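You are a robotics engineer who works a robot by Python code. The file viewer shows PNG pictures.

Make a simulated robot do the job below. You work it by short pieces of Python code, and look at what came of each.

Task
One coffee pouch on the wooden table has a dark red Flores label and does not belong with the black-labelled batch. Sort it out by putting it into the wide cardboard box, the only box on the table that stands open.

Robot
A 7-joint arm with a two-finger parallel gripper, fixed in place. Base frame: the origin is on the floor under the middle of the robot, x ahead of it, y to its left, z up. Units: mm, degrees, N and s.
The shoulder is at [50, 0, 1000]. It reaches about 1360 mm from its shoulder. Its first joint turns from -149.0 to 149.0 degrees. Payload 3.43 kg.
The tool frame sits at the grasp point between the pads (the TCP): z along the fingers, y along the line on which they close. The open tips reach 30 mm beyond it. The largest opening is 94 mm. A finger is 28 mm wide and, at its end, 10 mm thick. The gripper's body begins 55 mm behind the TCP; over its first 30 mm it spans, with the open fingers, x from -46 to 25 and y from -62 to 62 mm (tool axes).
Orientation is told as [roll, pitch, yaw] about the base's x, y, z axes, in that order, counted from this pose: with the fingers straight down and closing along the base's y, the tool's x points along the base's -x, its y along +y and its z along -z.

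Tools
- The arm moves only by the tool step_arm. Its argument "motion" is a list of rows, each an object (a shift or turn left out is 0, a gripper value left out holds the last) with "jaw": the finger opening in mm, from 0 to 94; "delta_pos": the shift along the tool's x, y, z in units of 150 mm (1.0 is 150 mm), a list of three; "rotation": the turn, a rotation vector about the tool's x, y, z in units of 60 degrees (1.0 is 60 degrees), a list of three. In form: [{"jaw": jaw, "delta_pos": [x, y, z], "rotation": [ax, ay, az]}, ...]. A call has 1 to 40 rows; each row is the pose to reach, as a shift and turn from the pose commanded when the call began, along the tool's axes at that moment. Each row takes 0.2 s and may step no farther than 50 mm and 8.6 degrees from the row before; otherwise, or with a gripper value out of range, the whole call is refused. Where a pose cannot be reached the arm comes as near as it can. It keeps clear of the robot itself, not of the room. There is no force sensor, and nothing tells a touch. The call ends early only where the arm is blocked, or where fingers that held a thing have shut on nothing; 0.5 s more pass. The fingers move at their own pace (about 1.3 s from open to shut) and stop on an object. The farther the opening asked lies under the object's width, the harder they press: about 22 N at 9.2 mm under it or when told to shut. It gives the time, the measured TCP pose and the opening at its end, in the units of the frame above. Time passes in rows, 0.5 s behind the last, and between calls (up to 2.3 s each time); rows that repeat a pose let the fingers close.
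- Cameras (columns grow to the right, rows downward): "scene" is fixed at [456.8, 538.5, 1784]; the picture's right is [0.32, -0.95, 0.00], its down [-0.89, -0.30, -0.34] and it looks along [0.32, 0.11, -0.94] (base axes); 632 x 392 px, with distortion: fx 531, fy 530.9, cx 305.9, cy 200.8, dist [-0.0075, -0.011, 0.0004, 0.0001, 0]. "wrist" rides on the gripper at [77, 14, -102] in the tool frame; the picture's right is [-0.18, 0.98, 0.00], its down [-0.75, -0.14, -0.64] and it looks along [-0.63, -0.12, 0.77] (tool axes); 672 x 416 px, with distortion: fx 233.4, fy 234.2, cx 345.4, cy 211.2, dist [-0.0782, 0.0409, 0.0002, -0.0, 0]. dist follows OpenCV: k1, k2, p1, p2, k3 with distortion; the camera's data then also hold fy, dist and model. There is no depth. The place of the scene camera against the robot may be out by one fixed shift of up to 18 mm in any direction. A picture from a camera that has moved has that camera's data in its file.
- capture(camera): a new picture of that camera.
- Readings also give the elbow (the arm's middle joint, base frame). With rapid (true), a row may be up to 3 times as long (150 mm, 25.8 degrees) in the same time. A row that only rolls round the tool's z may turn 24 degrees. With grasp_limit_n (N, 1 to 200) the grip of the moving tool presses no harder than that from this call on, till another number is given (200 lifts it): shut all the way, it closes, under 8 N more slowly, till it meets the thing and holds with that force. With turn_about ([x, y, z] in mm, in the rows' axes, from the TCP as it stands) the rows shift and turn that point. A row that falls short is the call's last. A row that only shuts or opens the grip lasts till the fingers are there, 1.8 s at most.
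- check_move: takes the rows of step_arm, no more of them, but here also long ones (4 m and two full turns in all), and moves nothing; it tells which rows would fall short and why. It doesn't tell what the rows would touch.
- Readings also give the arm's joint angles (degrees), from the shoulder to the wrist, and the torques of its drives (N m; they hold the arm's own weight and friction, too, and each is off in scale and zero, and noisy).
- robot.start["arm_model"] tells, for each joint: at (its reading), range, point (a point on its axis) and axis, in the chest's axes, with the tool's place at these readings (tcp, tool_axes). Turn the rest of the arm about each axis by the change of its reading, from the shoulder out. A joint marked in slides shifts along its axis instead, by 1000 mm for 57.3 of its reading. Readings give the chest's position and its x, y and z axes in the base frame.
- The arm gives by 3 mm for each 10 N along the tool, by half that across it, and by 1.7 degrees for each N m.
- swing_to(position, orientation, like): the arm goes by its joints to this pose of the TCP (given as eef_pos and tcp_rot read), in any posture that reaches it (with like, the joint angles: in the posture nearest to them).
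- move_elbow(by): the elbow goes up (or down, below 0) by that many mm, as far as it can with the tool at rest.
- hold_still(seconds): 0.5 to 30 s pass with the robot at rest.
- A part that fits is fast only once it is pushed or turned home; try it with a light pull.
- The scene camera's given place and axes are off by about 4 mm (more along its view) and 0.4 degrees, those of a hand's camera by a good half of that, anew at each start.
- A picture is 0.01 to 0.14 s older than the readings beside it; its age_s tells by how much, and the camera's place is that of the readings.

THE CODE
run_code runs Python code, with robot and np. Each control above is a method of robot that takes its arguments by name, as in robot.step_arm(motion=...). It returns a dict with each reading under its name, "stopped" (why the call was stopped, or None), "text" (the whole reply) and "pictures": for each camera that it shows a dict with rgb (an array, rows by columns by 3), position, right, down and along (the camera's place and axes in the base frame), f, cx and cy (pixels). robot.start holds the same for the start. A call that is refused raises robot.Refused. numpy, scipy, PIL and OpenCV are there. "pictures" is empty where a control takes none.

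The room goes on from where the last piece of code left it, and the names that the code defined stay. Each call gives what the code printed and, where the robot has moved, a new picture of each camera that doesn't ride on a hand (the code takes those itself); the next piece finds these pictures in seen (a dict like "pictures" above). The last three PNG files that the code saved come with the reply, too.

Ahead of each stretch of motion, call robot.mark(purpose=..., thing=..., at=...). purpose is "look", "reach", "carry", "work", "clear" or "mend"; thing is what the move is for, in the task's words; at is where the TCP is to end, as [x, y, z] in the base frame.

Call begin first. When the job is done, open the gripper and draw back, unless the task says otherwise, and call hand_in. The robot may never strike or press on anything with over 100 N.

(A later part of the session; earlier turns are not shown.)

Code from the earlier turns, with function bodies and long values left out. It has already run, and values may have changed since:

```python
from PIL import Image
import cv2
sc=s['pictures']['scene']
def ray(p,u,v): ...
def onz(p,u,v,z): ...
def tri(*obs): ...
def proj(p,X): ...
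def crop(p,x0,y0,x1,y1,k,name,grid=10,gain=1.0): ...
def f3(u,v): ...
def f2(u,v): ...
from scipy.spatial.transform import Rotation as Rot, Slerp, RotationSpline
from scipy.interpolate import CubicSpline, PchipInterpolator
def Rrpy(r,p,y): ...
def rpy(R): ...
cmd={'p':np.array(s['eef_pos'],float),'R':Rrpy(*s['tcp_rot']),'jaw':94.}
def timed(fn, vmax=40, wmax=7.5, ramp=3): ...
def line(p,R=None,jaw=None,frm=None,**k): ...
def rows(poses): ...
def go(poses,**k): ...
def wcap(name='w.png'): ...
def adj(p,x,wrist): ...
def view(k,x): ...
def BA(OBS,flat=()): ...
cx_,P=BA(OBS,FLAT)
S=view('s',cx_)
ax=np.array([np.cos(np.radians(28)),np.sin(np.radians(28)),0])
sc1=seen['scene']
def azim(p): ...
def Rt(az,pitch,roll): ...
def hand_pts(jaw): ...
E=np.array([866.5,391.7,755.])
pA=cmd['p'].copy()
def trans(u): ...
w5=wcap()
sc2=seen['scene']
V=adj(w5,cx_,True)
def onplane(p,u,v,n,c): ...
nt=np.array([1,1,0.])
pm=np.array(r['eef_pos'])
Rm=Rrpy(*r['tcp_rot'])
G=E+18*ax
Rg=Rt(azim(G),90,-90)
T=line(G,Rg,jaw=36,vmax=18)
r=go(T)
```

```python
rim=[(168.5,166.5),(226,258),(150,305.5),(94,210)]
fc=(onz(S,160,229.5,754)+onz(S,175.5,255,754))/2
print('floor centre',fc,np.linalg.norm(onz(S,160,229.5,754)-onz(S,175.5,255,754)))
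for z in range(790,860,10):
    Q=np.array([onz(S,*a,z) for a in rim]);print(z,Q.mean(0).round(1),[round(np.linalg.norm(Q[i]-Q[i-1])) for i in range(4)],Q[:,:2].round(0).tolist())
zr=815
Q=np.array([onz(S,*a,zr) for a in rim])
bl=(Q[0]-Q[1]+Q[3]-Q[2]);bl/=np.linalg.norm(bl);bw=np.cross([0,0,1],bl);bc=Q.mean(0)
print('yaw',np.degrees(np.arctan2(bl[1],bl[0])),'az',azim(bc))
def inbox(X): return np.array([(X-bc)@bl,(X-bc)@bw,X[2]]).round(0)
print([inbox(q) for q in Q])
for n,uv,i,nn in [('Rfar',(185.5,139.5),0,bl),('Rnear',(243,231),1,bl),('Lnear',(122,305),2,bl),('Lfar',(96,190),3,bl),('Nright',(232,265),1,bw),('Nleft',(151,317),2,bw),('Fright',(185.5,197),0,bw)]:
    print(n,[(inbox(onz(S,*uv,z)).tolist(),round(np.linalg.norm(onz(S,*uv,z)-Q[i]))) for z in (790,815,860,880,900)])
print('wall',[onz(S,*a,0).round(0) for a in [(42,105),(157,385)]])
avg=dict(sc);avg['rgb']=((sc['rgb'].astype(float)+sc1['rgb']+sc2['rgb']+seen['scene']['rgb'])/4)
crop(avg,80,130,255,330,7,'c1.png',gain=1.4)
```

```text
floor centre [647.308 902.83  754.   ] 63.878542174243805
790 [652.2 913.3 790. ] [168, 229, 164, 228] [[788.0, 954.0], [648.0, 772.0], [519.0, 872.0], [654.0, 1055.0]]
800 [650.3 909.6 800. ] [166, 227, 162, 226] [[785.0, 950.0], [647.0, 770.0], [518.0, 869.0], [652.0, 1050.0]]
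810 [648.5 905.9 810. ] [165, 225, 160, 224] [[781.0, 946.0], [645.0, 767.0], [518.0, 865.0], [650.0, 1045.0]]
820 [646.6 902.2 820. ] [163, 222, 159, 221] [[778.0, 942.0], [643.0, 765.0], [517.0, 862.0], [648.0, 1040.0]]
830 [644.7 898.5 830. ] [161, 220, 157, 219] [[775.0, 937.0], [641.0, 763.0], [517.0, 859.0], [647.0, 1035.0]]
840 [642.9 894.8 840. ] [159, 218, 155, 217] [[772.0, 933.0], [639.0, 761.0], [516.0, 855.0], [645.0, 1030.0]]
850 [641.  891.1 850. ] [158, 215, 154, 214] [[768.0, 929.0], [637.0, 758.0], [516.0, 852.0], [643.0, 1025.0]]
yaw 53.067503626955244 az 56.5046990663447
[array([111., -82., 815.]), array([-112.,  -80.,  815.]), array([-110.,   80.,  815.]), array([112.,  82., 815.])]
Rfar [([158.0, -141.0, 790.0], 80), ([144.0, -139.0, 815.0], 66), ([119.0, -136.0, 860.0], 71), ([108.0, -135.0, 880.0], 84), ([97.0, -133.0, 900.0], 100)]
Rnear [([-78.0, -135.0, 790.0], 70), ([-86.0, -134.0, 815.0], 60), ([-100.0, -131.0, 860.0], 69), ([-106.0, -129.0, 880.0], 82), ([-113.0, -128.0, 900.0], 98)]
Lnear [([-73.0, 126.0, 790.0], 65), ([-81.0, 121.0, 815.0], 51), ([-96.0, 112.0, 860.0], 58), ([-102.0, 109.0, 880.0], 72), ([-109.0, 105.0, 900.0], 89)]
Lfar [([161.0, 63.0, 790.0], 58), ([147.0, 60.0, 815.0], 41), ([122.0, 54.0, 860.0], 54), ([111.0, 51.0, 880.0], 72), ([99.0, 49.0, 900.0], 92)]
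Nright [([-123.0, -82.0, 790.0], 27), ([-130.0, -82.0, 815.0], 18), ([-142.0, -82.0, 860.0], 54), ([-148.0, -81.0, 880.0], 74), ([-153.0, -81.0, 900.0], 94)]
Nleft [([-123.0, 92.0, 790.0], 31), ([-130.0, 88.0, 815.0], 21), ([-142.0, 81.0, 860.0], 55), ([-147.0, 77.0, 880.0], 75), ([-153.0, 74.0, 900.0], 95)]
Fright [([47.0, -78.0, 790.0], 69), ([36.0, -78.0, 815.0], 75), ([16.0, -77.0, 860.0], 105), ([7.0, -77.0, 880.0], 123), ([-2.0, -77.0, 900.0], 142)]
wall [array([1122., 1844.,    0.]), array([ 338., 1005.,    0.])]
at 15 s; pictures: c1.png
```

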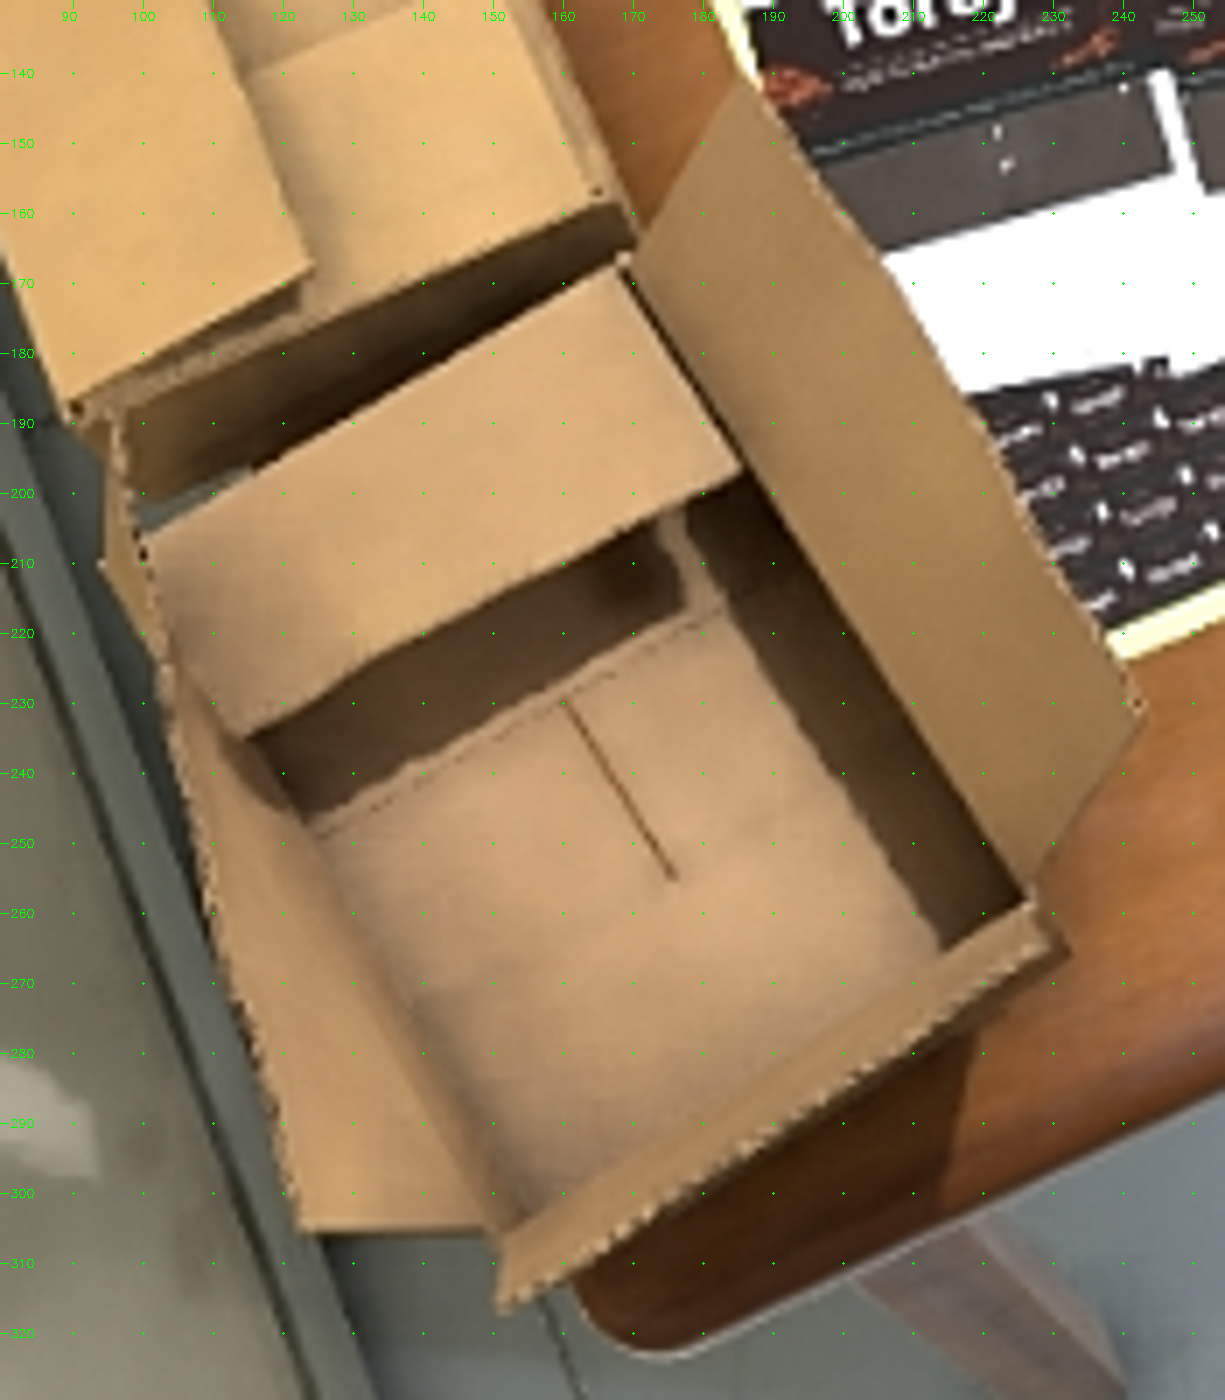

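```python
robot.mark(purpose='carry',thing='Flores coffee pouch into the wide open cardboard box',at=[610,853,880])
pA=cmd['p'].copy();pB=np.array([835,500,985.]);pC=np.array([882,402,930.])
def lift(u):
    p=(1-u)**2*pA+2*u*(1-u)*pC+u*u*pB
    return p,Rt(azim(p),90-28*u*u,-90),0.
r=go(timed(lift,vmax=32))
w7=wcap()
```

```text
11 rows; t: 17.1
eef_pos: [835.2, 498.6, 984.2]
tcp_rot: [-61.8, 0.2, 122.5]
grip_width: 6.5
joint angles: [-32.5, 96.0, 7.4, 7.4, -0.2, -34.2, -90.1]
joint torques: [2.89, 20.52, 6.52, 4.1, -0.32, 1.24, -0.2]
elbow: [600.6, 353.0, 1070.1]
joints allow a turn about the tool's z of: [260.0, -80.0]
chest position: [-1.3, -0.9, 1000.4]
chest axes: [[1.0, 0.0, 0.0], [0.0, 1.0, 0.0], [0.0, 0.0, 1.0]]
cmd [835. 500. 985.] [-62.    0.  122.5] stopped None
at 18 s; pictures: scene, w.png
```

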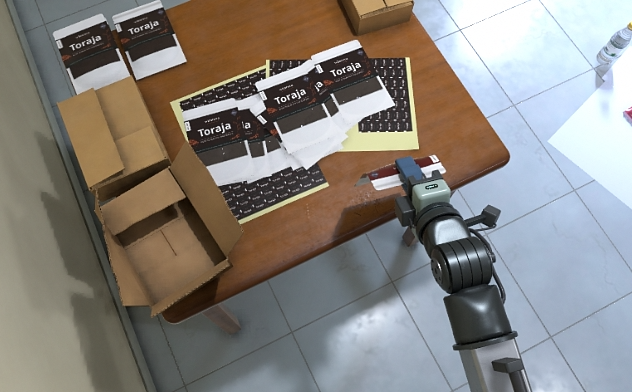

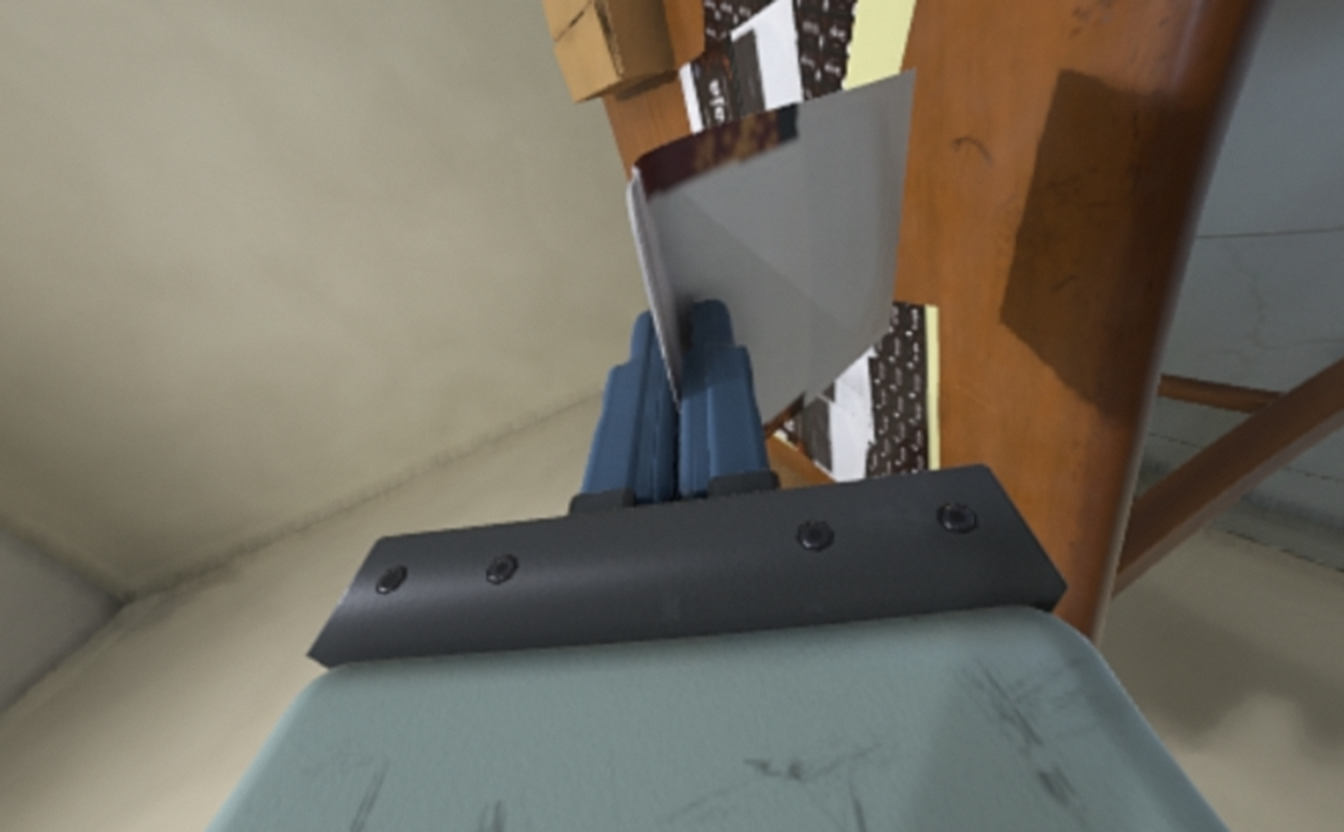

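```python
sc3=seen['scene']
crop(sc3,340,135,470,235,9,'c1.png')
V=adj(w7,cx_,True);pm=np.array(r['eef_pos']);Rm=Rrpy(*r['tcp_rot'])
rad=np.array([np.cos(np.radians(azim(pm))),np.sin(np.radians(azim(pm))),0])
for uv,x in [((632,180),60),((640,158),59),((690,133),58),((750,113),57),((798,102),56),((860,85),55),((915,69),53),((803,392),-65),((893,330),-68)]:
    X=onplane(V,*f2(*uv),Rm[:,0],pm@Rm[:,0]+x);print(uv,'r',((X-pm)@rad).round(),'dz',(X[2]-pm[2]).round(),proj(S,X))
```

```text
(632, 180) r -37.0 dz 17.0 [[453.146 184.705]]
(640, 158) r -19.0 dz 8.0 [[447.53  176.687]]
(690, 133) r -4.0 dz -9.0 [[441.402 172.509]]
(750, 113) r 6.0 dz -29.0 [[436.258 172.394]]
(798, 102) r 9.0 dz -45.0 [[433.153 174.629]]
(860, 85) r 13.0 dz -69.0 [[428.714 177.581]]
(915, 69) r 25.0 dz -103.0 [[421.726 178.938]]
(803, 392) r 44.0 dz -70.0 [[358.45  176.894]]
(893, 330) r 57.0 dz -141.0 [[351.686 185.318]]
at 18 s; pictures: c1.png
```

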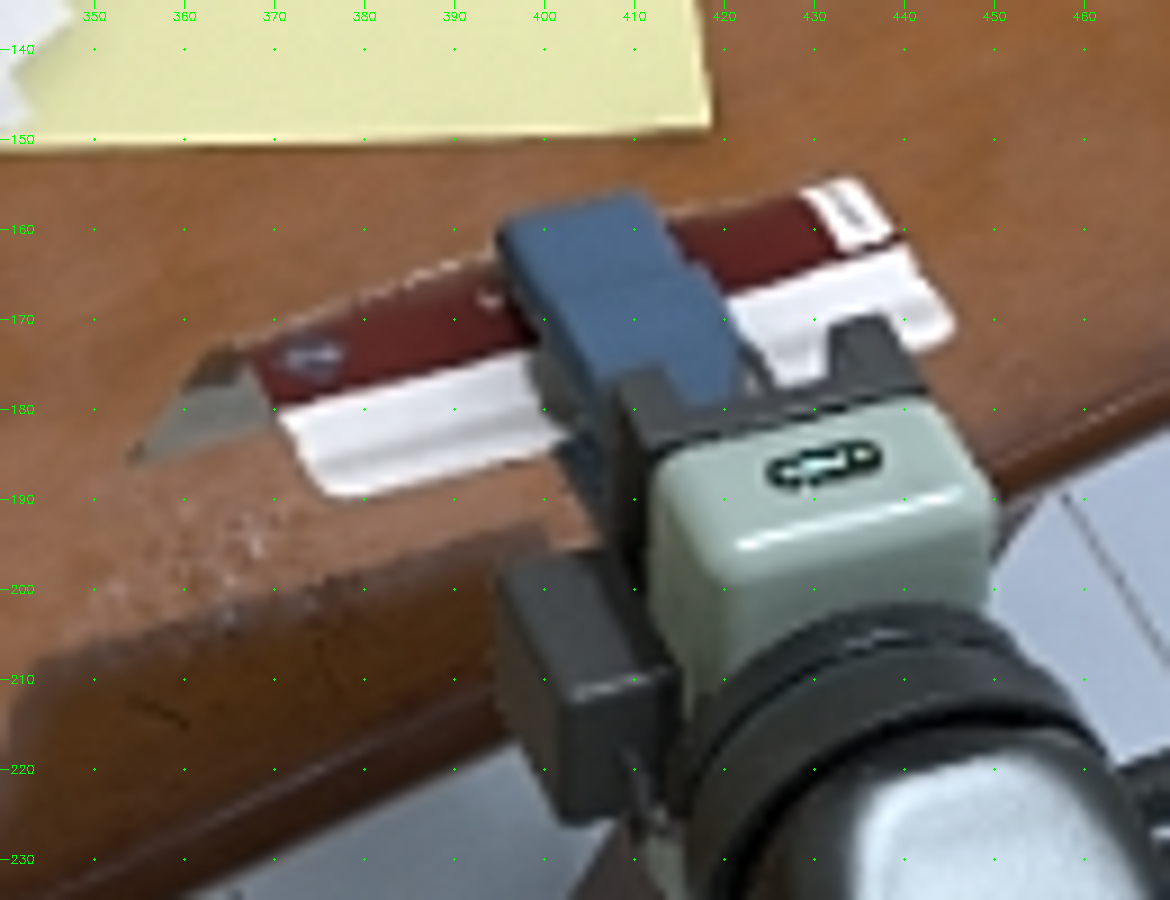

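```python
X,e=tri((S,353.5,186.3),(V,*f2(893,330)));print('bottom-left corner',(X-pm)@rad,X[2]-pm[2],(X-pm)@Rm[:,0],e)
def B(s_,w_,z_):
    p=bc+s_*bl+w_*bw;p[2]=z_;return p
Rbox=Rt(53.1,20,-90)@Rot.from_euler('y',2.0,degrees=True).as_matrix()
pA=cmd['p'].copy();c1=np.array([785,640,1130.]);c2=B(-15,-20,1150);pB=B(-12,-5,1075)
sl=Slerp([0,1],Rot.from_matrix([cmd['R'],Rbox]))
def carry(u):
    return (1-u)**3*pA+3*u*(1-u)**2*c1+3*u*u*(1-u)*c2+u**3*pB,sl(min(1,u)).as_matrix(),0.
T=timed(carry,vmax=36,ramp=4)
print([inbox(p).tolist() for p,R,j in T])
ck=robot.check_move(motion=rows(T))['text'];print(ck)
assert 'every row' in ck and all(p[2]-182>905 for p,R,j in T if -210<inbox(p)[1]<-18)
r=go(T)
w8=wcap()
```

```text
bottom-left corner 54.01211716525042 -138.20000000000005 -65.49344844805536 [0.5, 0.5]
[[-207.0, -387.0, 991.0], [-200.0, -376.0, 1003.0], [-189.0, -359.0, 1019.0], [-175.0, -335.0, 1038.0], [-160.0, -308.0, 1056.0], [-145.0, -281.0, 1071.0], [-130.0, -253.0, 1084.0], [-115.0, -224.0, 1095.0], [-99.0, -194.0, 1105.0], [-84.0, -164.0, 1111.0], [-69.0, -133.0, 1116.0], [-54.0, -101.0, 1118.0], [-40.0, -70.0, 1116.0], [-26.0, -39.0, 1108.0], [-17.0, -18.0, 1096.0], [-13.0, -8.0, 1083.0], [-12.0, -5.0, 1075.0]]
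every row is in reach
17 rows; t: 22.7
eef_pos: [643.0, 890.7, 1072.4]
tcp_rot: [-19.7, 2.0, 142.5]
grip_width: 5.7
joint angles: [-57.0, 104.5, 15.4, 15.4, -3.4, -84.9, -86.2]
joint torques: [2.38, 26.58, 13.35, 8.69, -0.54, 0.45, -0.1]
elbow: [543.2, 761.1, 1237.4]
joints allow a turn about the tool's z of: [250.0, -80.0]
chest position: [-1.3, -0.9, 1000.4]
chest axes: [[1.0, 0.0, 0.0], [0.0, 1.0, 0.0], [0.0, 0.0, 1.0]]
cmd [ 644.3  891.4 1075. ] [-20.    1.9 142.4] stopped None
at 24 s; pictures: scene, w.png
```

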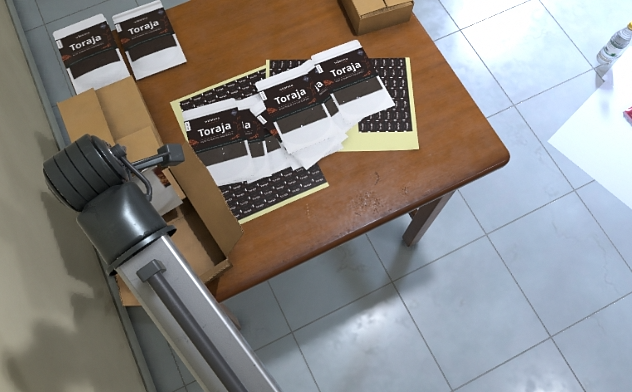

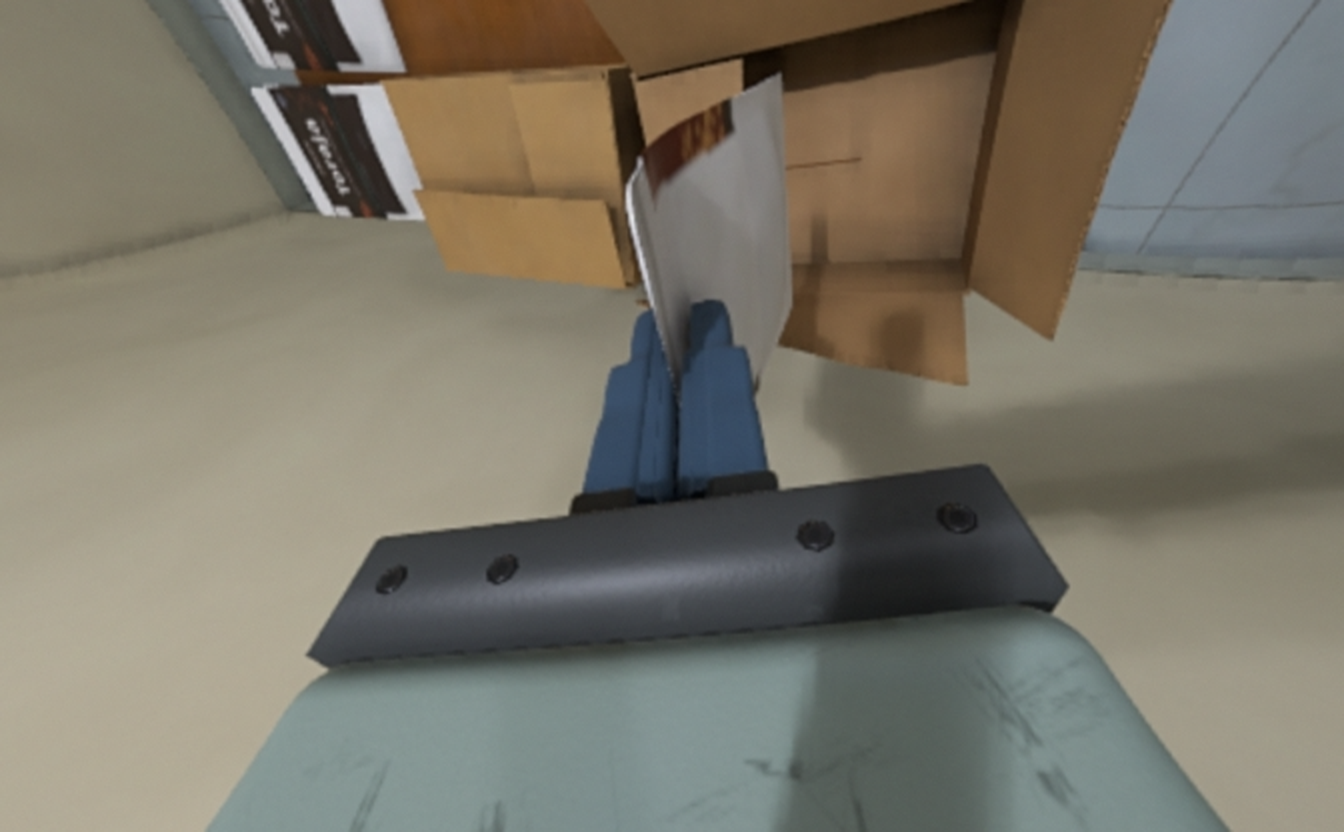

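```python
w8=wcap();sc4=seen['scene']
V=adj(w8,cx_,True);pm=np.array(r['eef_pos']);Rm=Rrpy(*r['tcp_rot'])
print('tcp',inbox(pm))
for n,a,b in [('rim FR',(168.5,166.5),(633,76)),('rim NL',(150,305.5),(967,292)),('far flap R',(185.5,197),(742,59)),('L flap near',(122,305),(968,386)),('N flap left',(151,317),(1054,340)),('seam near',(175.5,255),(860,159)),('L flap far',(96,190),(636,302))]:
    X,e=tri((S,*a),(V,*f2(*b)));print(n,inbox(X),e)
for uv in [(962,260),(996,52),(800,263)]: print('floor',inbox(onz(V,*f2(*uv),757)))
for uv in [(780,72),(792,302)]: print('pouch end',[inbox(onz(V,*f2(*uv),z)) for z in (895,905,915)])
crop(w8,290,0,600,220,5,'c1.png',gain=1.3)
crop(sc4,100,130,255,290,7,'c2.png',gain=1.4)
```

```text
tcp [ -13.   -4. 1072.]
rim FR [ 74. -78. 888.] [3.2, 3.2]
rim NL [-113.   79.  828.] [2.0, 2.0]
far flap R [ 29. -74. 831.] [3.2, 3.2]
L flap near [-111.  104.  908.] [0.8, 0.8]
N flap left [-150.   77.  896.] [2.2, 2.2]
seam near [-36.   1. 766.] [2.6, 2.6]
L flap far [ 95.  47. 911.] [1.2, 1.2]
floor [-115.   87.  757.]
floor [-113.  -46.  757.]
floor [ 15.  85. 757.]
pouch end [array([ -6., -64., 895.]), array([ -8., -64., 905.]), array([-10., -64., 915.])]
pouch end [array([ -5.,  56., 895.]), array([ -7.,  51., 905.]), array([ -9.,  47., 915.])]
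at 24 s; pictures: w.png, c1.png, c2.png
```

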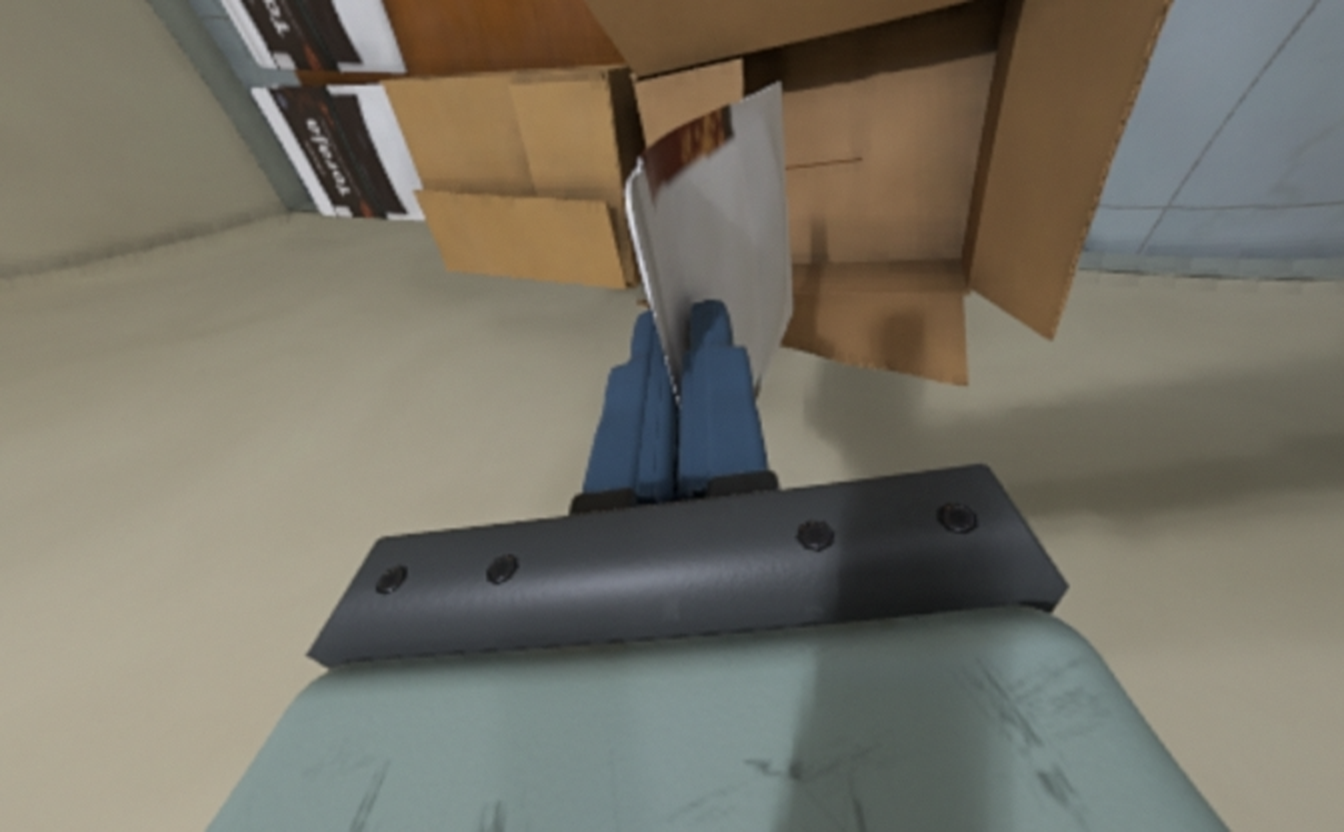

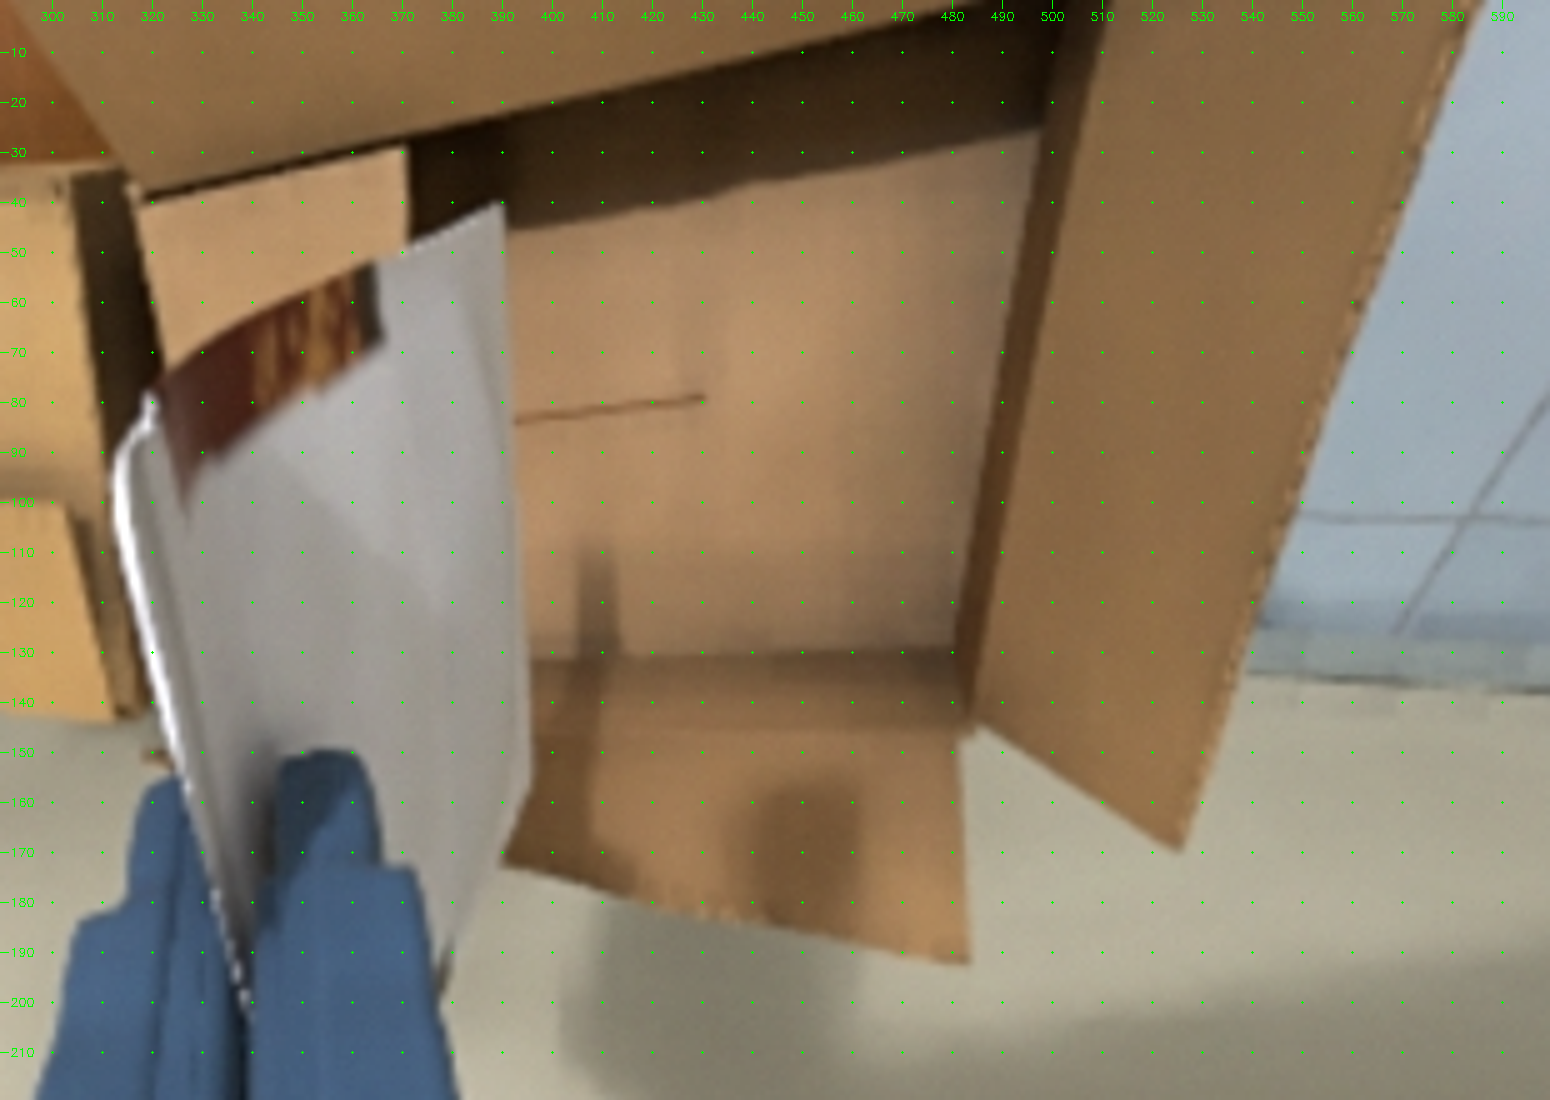

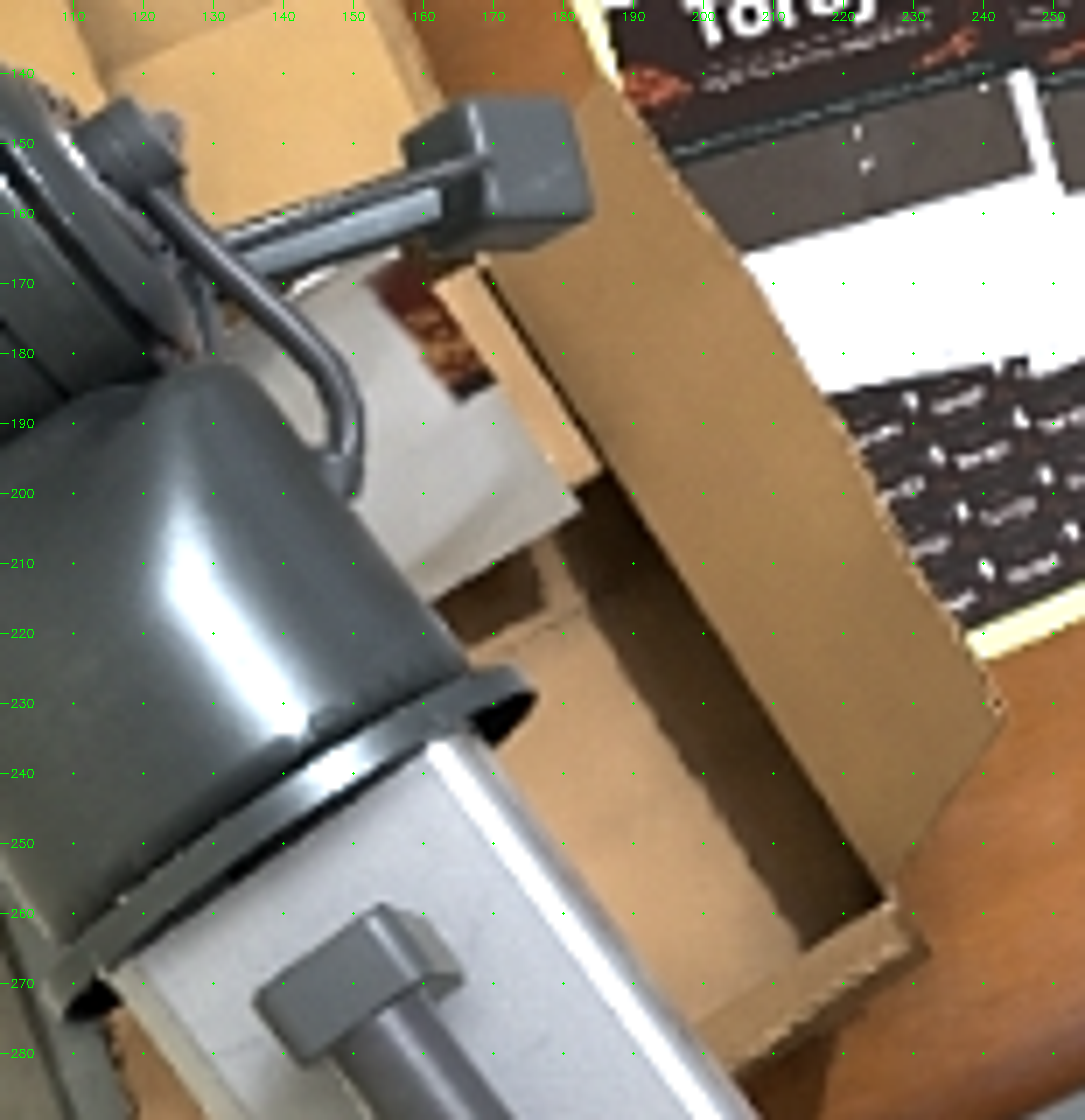

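```python
import time
def simulate(paths,pars,T=3.2,dt=6e-5):
    N=13;h=0.149/(N-2);m=0.25*h
    combos=[(i,j) for i in range(len(paths)) for j in range(len(pars))]
    EI=np.array([pars[j][0] for i,j in combos])[:,None];mu=np.array([pars[j][1] for i,j in combos])[:,None]
    n=int(T/dt);us=np.clip((np.arange(n)*dt-0.4)/(T-0.7),0,1)
    tr=np.stack([PchipInterpolator(np.linspace(0,1,len(p)),np.array(p,float))(us) for p in paths],1)[:,[i for i,j in combos]]
    d=np.exp(-1j*np.radians(tr[...,2]));tip=(tr[...,0]+1j*(tr[...,1]-760))/1000+0.03*d
    x=tip[0][:,None]-1j*h*(np.arange(N)-1)[None];v=np.zeros_like(x);snap=[]
    for k in range(n):
        x[:,1]=tip[k];x[:,0]=tip[k]-h*d[k]
        e=x[:,1:]-x[:,:-1];L=np.abs(e);t=e/L
        M=EI/h*np.angle(t[:,1:]/t[:,:-1]);Mp=np.zeros((len(x),N));Mp[:,1:-1]=M
        fe=3000*(L-h)*t-(Mp[:,1:]-Mp[:,:-1])*1j*t/L
        F=-9.81j*m-m*(12 if k*dt<.4 else 4)*v;F[:,:-1]+=fe;F[:,1:]-=fe
        fn=np.maximum(0,(-x.imag*800-1.5*v.imag)*(x.imag<0))
        F+=1j*fn-mu*fn*np.tanh(v.real/0.002)+800*(np.maximum(0,-.107-x.real)-np.maximum(0,x.real-.106))
        v+=F/m*dt;v[:,:2]=0;x+=v*dt
        if k%(n//8)==n//8-1: snap.append(x.copy())
    return combos,np.array(snap)
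paths=[[(2,945,70),(-20,927,72),(-55,900,72),(-64,870,70),(-52,843,70),(-38,818,70)],
       [(2,945,70),(-25,925,68),(-62,897,60),(-55,872,52),(-42,850,50),(-34,832,55)],
       [(2,945,70),(-25,925,75),(-65,892,85),(-85,850,95),(-66,812,90),(-38,806,73)]]
pars=[(1e-4,.4),(1e-4,.8),(3e-4,.4),(3e-4,.8)]
t0=time.time();combos,sn=simulate(paths,pars,dt=1.2e-4);print(time.time()-t0)
def show(combos,sn,np_,nq):
    im=np.full((np_*300,nq*400,3),255,np.uint8)
    for c,(i,j) in enumerate(combos):
        f=lambda z:np.stack([j*400+230+np.real(z)*1400,i*300+280-np.imag(z)*1400],-1).astype(np.int32)
        cv2.polylines(im,[f(np.array([-.15+.136j,-.11+.066j,-.11,.108,.108+.066j,.03+.068j]))],False,(160,100,0),2)
        for k in range(len(sn)): cv2.polylines(im,[f(sn[k,c])],False,(255,0,0) if k==len(sn)-1 else (120,120,120),1)
        print(i,pars[j],(sn[:,c,-1].real*1000).round())
    Image.fromarray(im).save('sim.png')
show(combos,sn,len(paths),len(pars))
```

```text
1.6036455631256104
0 (0.0001, 0.4) [17. 14. 14. 14. 15. 16. 16. 17.]
0 (0.0001, 0.8) [17. 14. 14. 14. 15. 15. 15. 16.]
0 (0.0003, 0.4) [ 24.  16.  20.  33.  51.  80. 104. 106.]
0 (0.0003, 0.8) [24. 17. 18. 18. 19. 20. 21. 22.]
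1 (0.0001, 0.4) [17. 14. 15. 15. 16. 17. 17. 18.]
1 (0.0001, 0.8) [17. 14. 14. 15. 15. 15. 16. 16.]
1 (0.0003, 0.4) [ 24.  17.  23.  45.  71.  96. 106. 106.]
1 (0.0003, 0.8) [24. 17. 18. 19. 20. 21. 22. 22.]
2 (0.0001, 0.4) [17. 13. 14. 14. 14. 15. 15. 15.]
2 (0.0001, 0.8) [17. 14. 14. 14. 14. 15. 15. 14.]
2 (0.0003, 0.4) [ 24.  16.  19.  20.  24.  73. 104. 107.]
2 (0.0003, 0.8) [24. 16. 17. 18. 18. 20. 20. 18.]
at 24 s; pictures: sim.png
```

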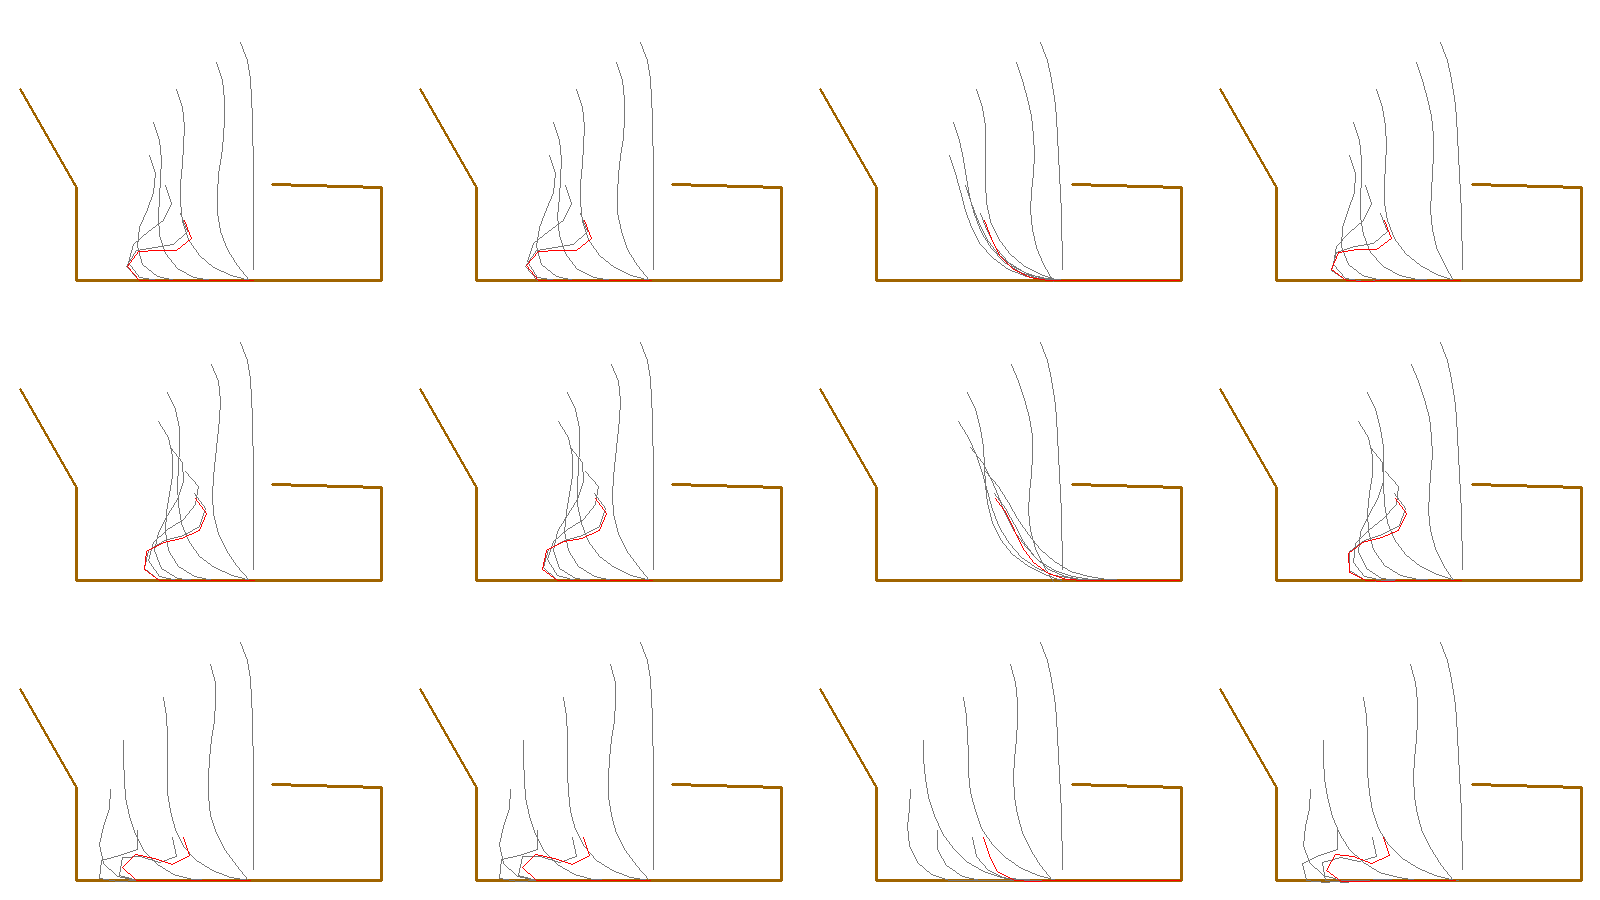

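```python
def Rb(deg): return Rt(53.1,90-deg,-90)@Rot.from_euler('y',2.0,degrees=True).as_matrix()
def quad(a,b,c,d,n=24):
    a,b,c,d=map(lambda q:np.array(q,float),(a,b,c,d));u=np.linspace(0,1,n*2)[:,None,None];v=np.linspace(0,1,n)[None,:,None]
    return ((a*(1-u)+b*u)*(1-v)+(d*(1-u)+c*u)*v).reshape(-1,3)
from scipy.spatial import cKDTree
BOX=cKDTree(np.vstack([quad((-111,-80,825),(-111,80,825),(-149,78,898),(-149,-80,898)),quad((-111,80,825),(111,80,825),(98,47,908),(-111,104,906)),quad((-111,-80,825),(111,-80,825),(106,-134,888),(-108,-128,888)),quad((111,-78,825),(111,78,825),(30,78,830),(30,-78,830)),quad((-110,-79,757),(-110,79,757),(-110,79,825),(-110,-79,825))]))
def clear(p,R,j):
    Q=p+hand_pts(max(j,6))@R.T
    return round(BOX.query(np.stack([(Q-bc)@bl,(Q-bc)@bw,Q[:,2]],1))[0].min())
way=[(-10,1066),(-6,1048),(-2,1024),(2,998),(5,974),(6,955),(5,942),(0,934),(-10,928),(-22,922),(-35,914),(-47,904),(-57,893),(-62,882),(-63,875)]
T=[(B(a,-2,z),Rb(70),0.) for a,z in way]
print([clear(*t) for t in T])
assert min(clear(*t) for t in T)>=8
robot.mark(purpose='carry',thing='Flores coffee pouch into the wide open cardboard box',at=B(-42,-2,828).round(1).tolist())
r=go(T)
w9=wcap()
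```

```text
[141, 125, 104, 84, 68, 58, 54, 55, 57, 61, 59, 43, 29, 17, 11]
15 rows; t: 27.7
eef_pos: [611.1, 851.8, 872.6]
tcp_rot: [-19.8, 2.0, 142.5]
grip_width: 5.6
joint angles: [-57.3, 93.7, 13.0, 13.0, -3.7, -74.0, -85.1]
joint torques: [2.71, 24.73, 5.04, 3.38, -0.53, 0.34, -0.16]
elbow: [508.9, 716.5, 1054.0]
joints allow a turn about the tool's z of: [250.0, -80.0]
chest position: [-1.3, -0.9, 1000.4]
chest axes: [[1.0, 0.0, 0.0], [0.0, 1.0, 0.0], [0.0, 0.0, 1.0]]
cmd [611.3 852.5 875. ] [-20.    1.9 142.4] stopped None
at 29 s; pictures: scene, w.png
```

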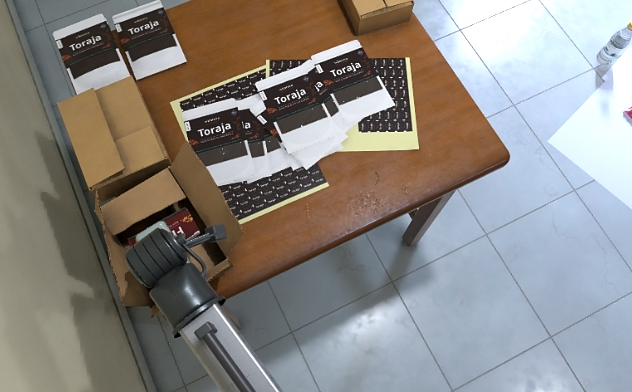

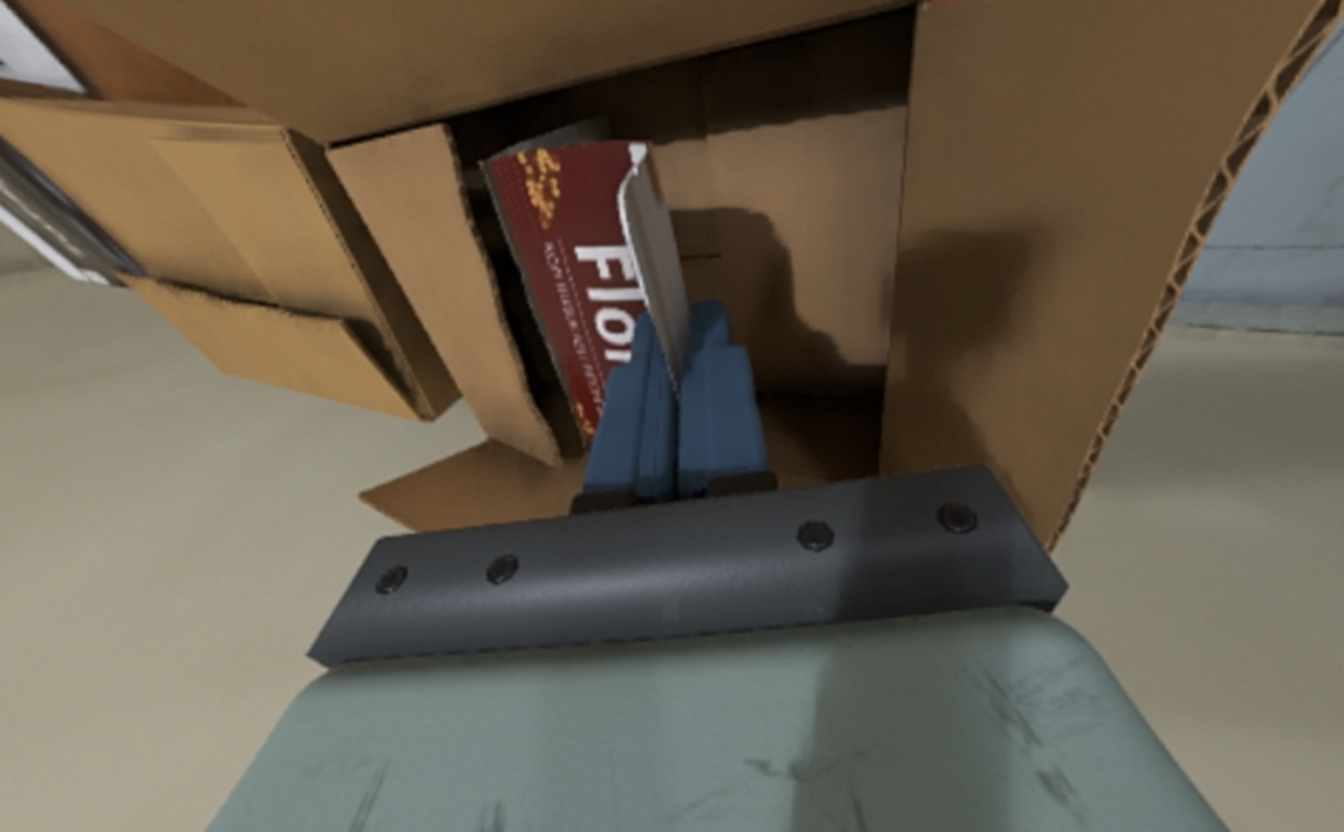

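```python
w9=wcap();sc5=seen['scene']
V=adj(w9,cx_,True);pm=np.array(r['eef_pos']);Rm=Rrpy(*r['tcp_rot'])
print('tcp',inbox(pm),'tip',inbox(pm+30*Rm[:,2]),'cam',inbox(V['position']))
crop(w9,190,30,400,250,6,'c1.png',gain=2.0)
crop(sc5,100,160,255,290,8,'c2.png',gain=1.6)
print('bottom R',inbox(onz(V,*f2(606,118),758)))
for n,a,b in [('fold R',(186,207.5),(481,161)),('far flap R',(185.5,197),(446,123)),('rim NR',(226,258),(920,4)),('seam near',(175.5,255),(720,256)),('rim FR',(168.5,166.5),(327,147))]:
    X,e=tri((S,*a),(V,*f2(*b)));print(n,inbox(X),e)
V8=adj(w8,cx_,True)
for n,a,b in [('far flap R',(742,59),(446,123)),('seam near',(860,159),(720,256)),('rim FR',(633,76),(327,147))]:
    X,e=tri((V8,*f2(*a)),(V,*f2(*b)));print(n,inbox(X),e)
print('fold L',inbox(onplane(V,*f2(588,452),bw,bc@bw+60)))
print('near flap edge',[inbox(onz(V,*f2(*uv),z)) for uv in [(1335,5),(1200,230),(1060,540)] for z in (890,898)])
```

```text
tcp [-64.  -2. 873.] tip [-53.  -3. 844.] cam [-112.  -71.  968.]
bottom R [  7. -59. 758.]
fold R [  2. -64. 847.] [3.9, 3.9]
far flap R [ 32. -74. 823.] [3.3, 3.3]
rim NR [-114.  -76.  821.] [3.6, 3.6]
seam near [-42.  -2. 778.] [0.7, 0.7]
rim FR [112. -77. 813.] [4.8, 4.8]
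far flap R [ 31. -71. 824.] [0.1, 0.1]
seam near [-34.   6. 755.] [0.3, 0.3]
rim FR [111. -74. 813.] [1.3, 1.3]
fold L [  9.  60. 844.]
near flap edge [array([-148.,  -62.,  890.]), array([-144.,  -63.,  898.]), array([-149.,  -43.,  890.]), array([-145.,  -46.,  898.]), array([-151.,   20.,  890.]), array([-147.,   11.,  898.])]
at 32 s; pictures: w.png, c1.png, c2.png
```

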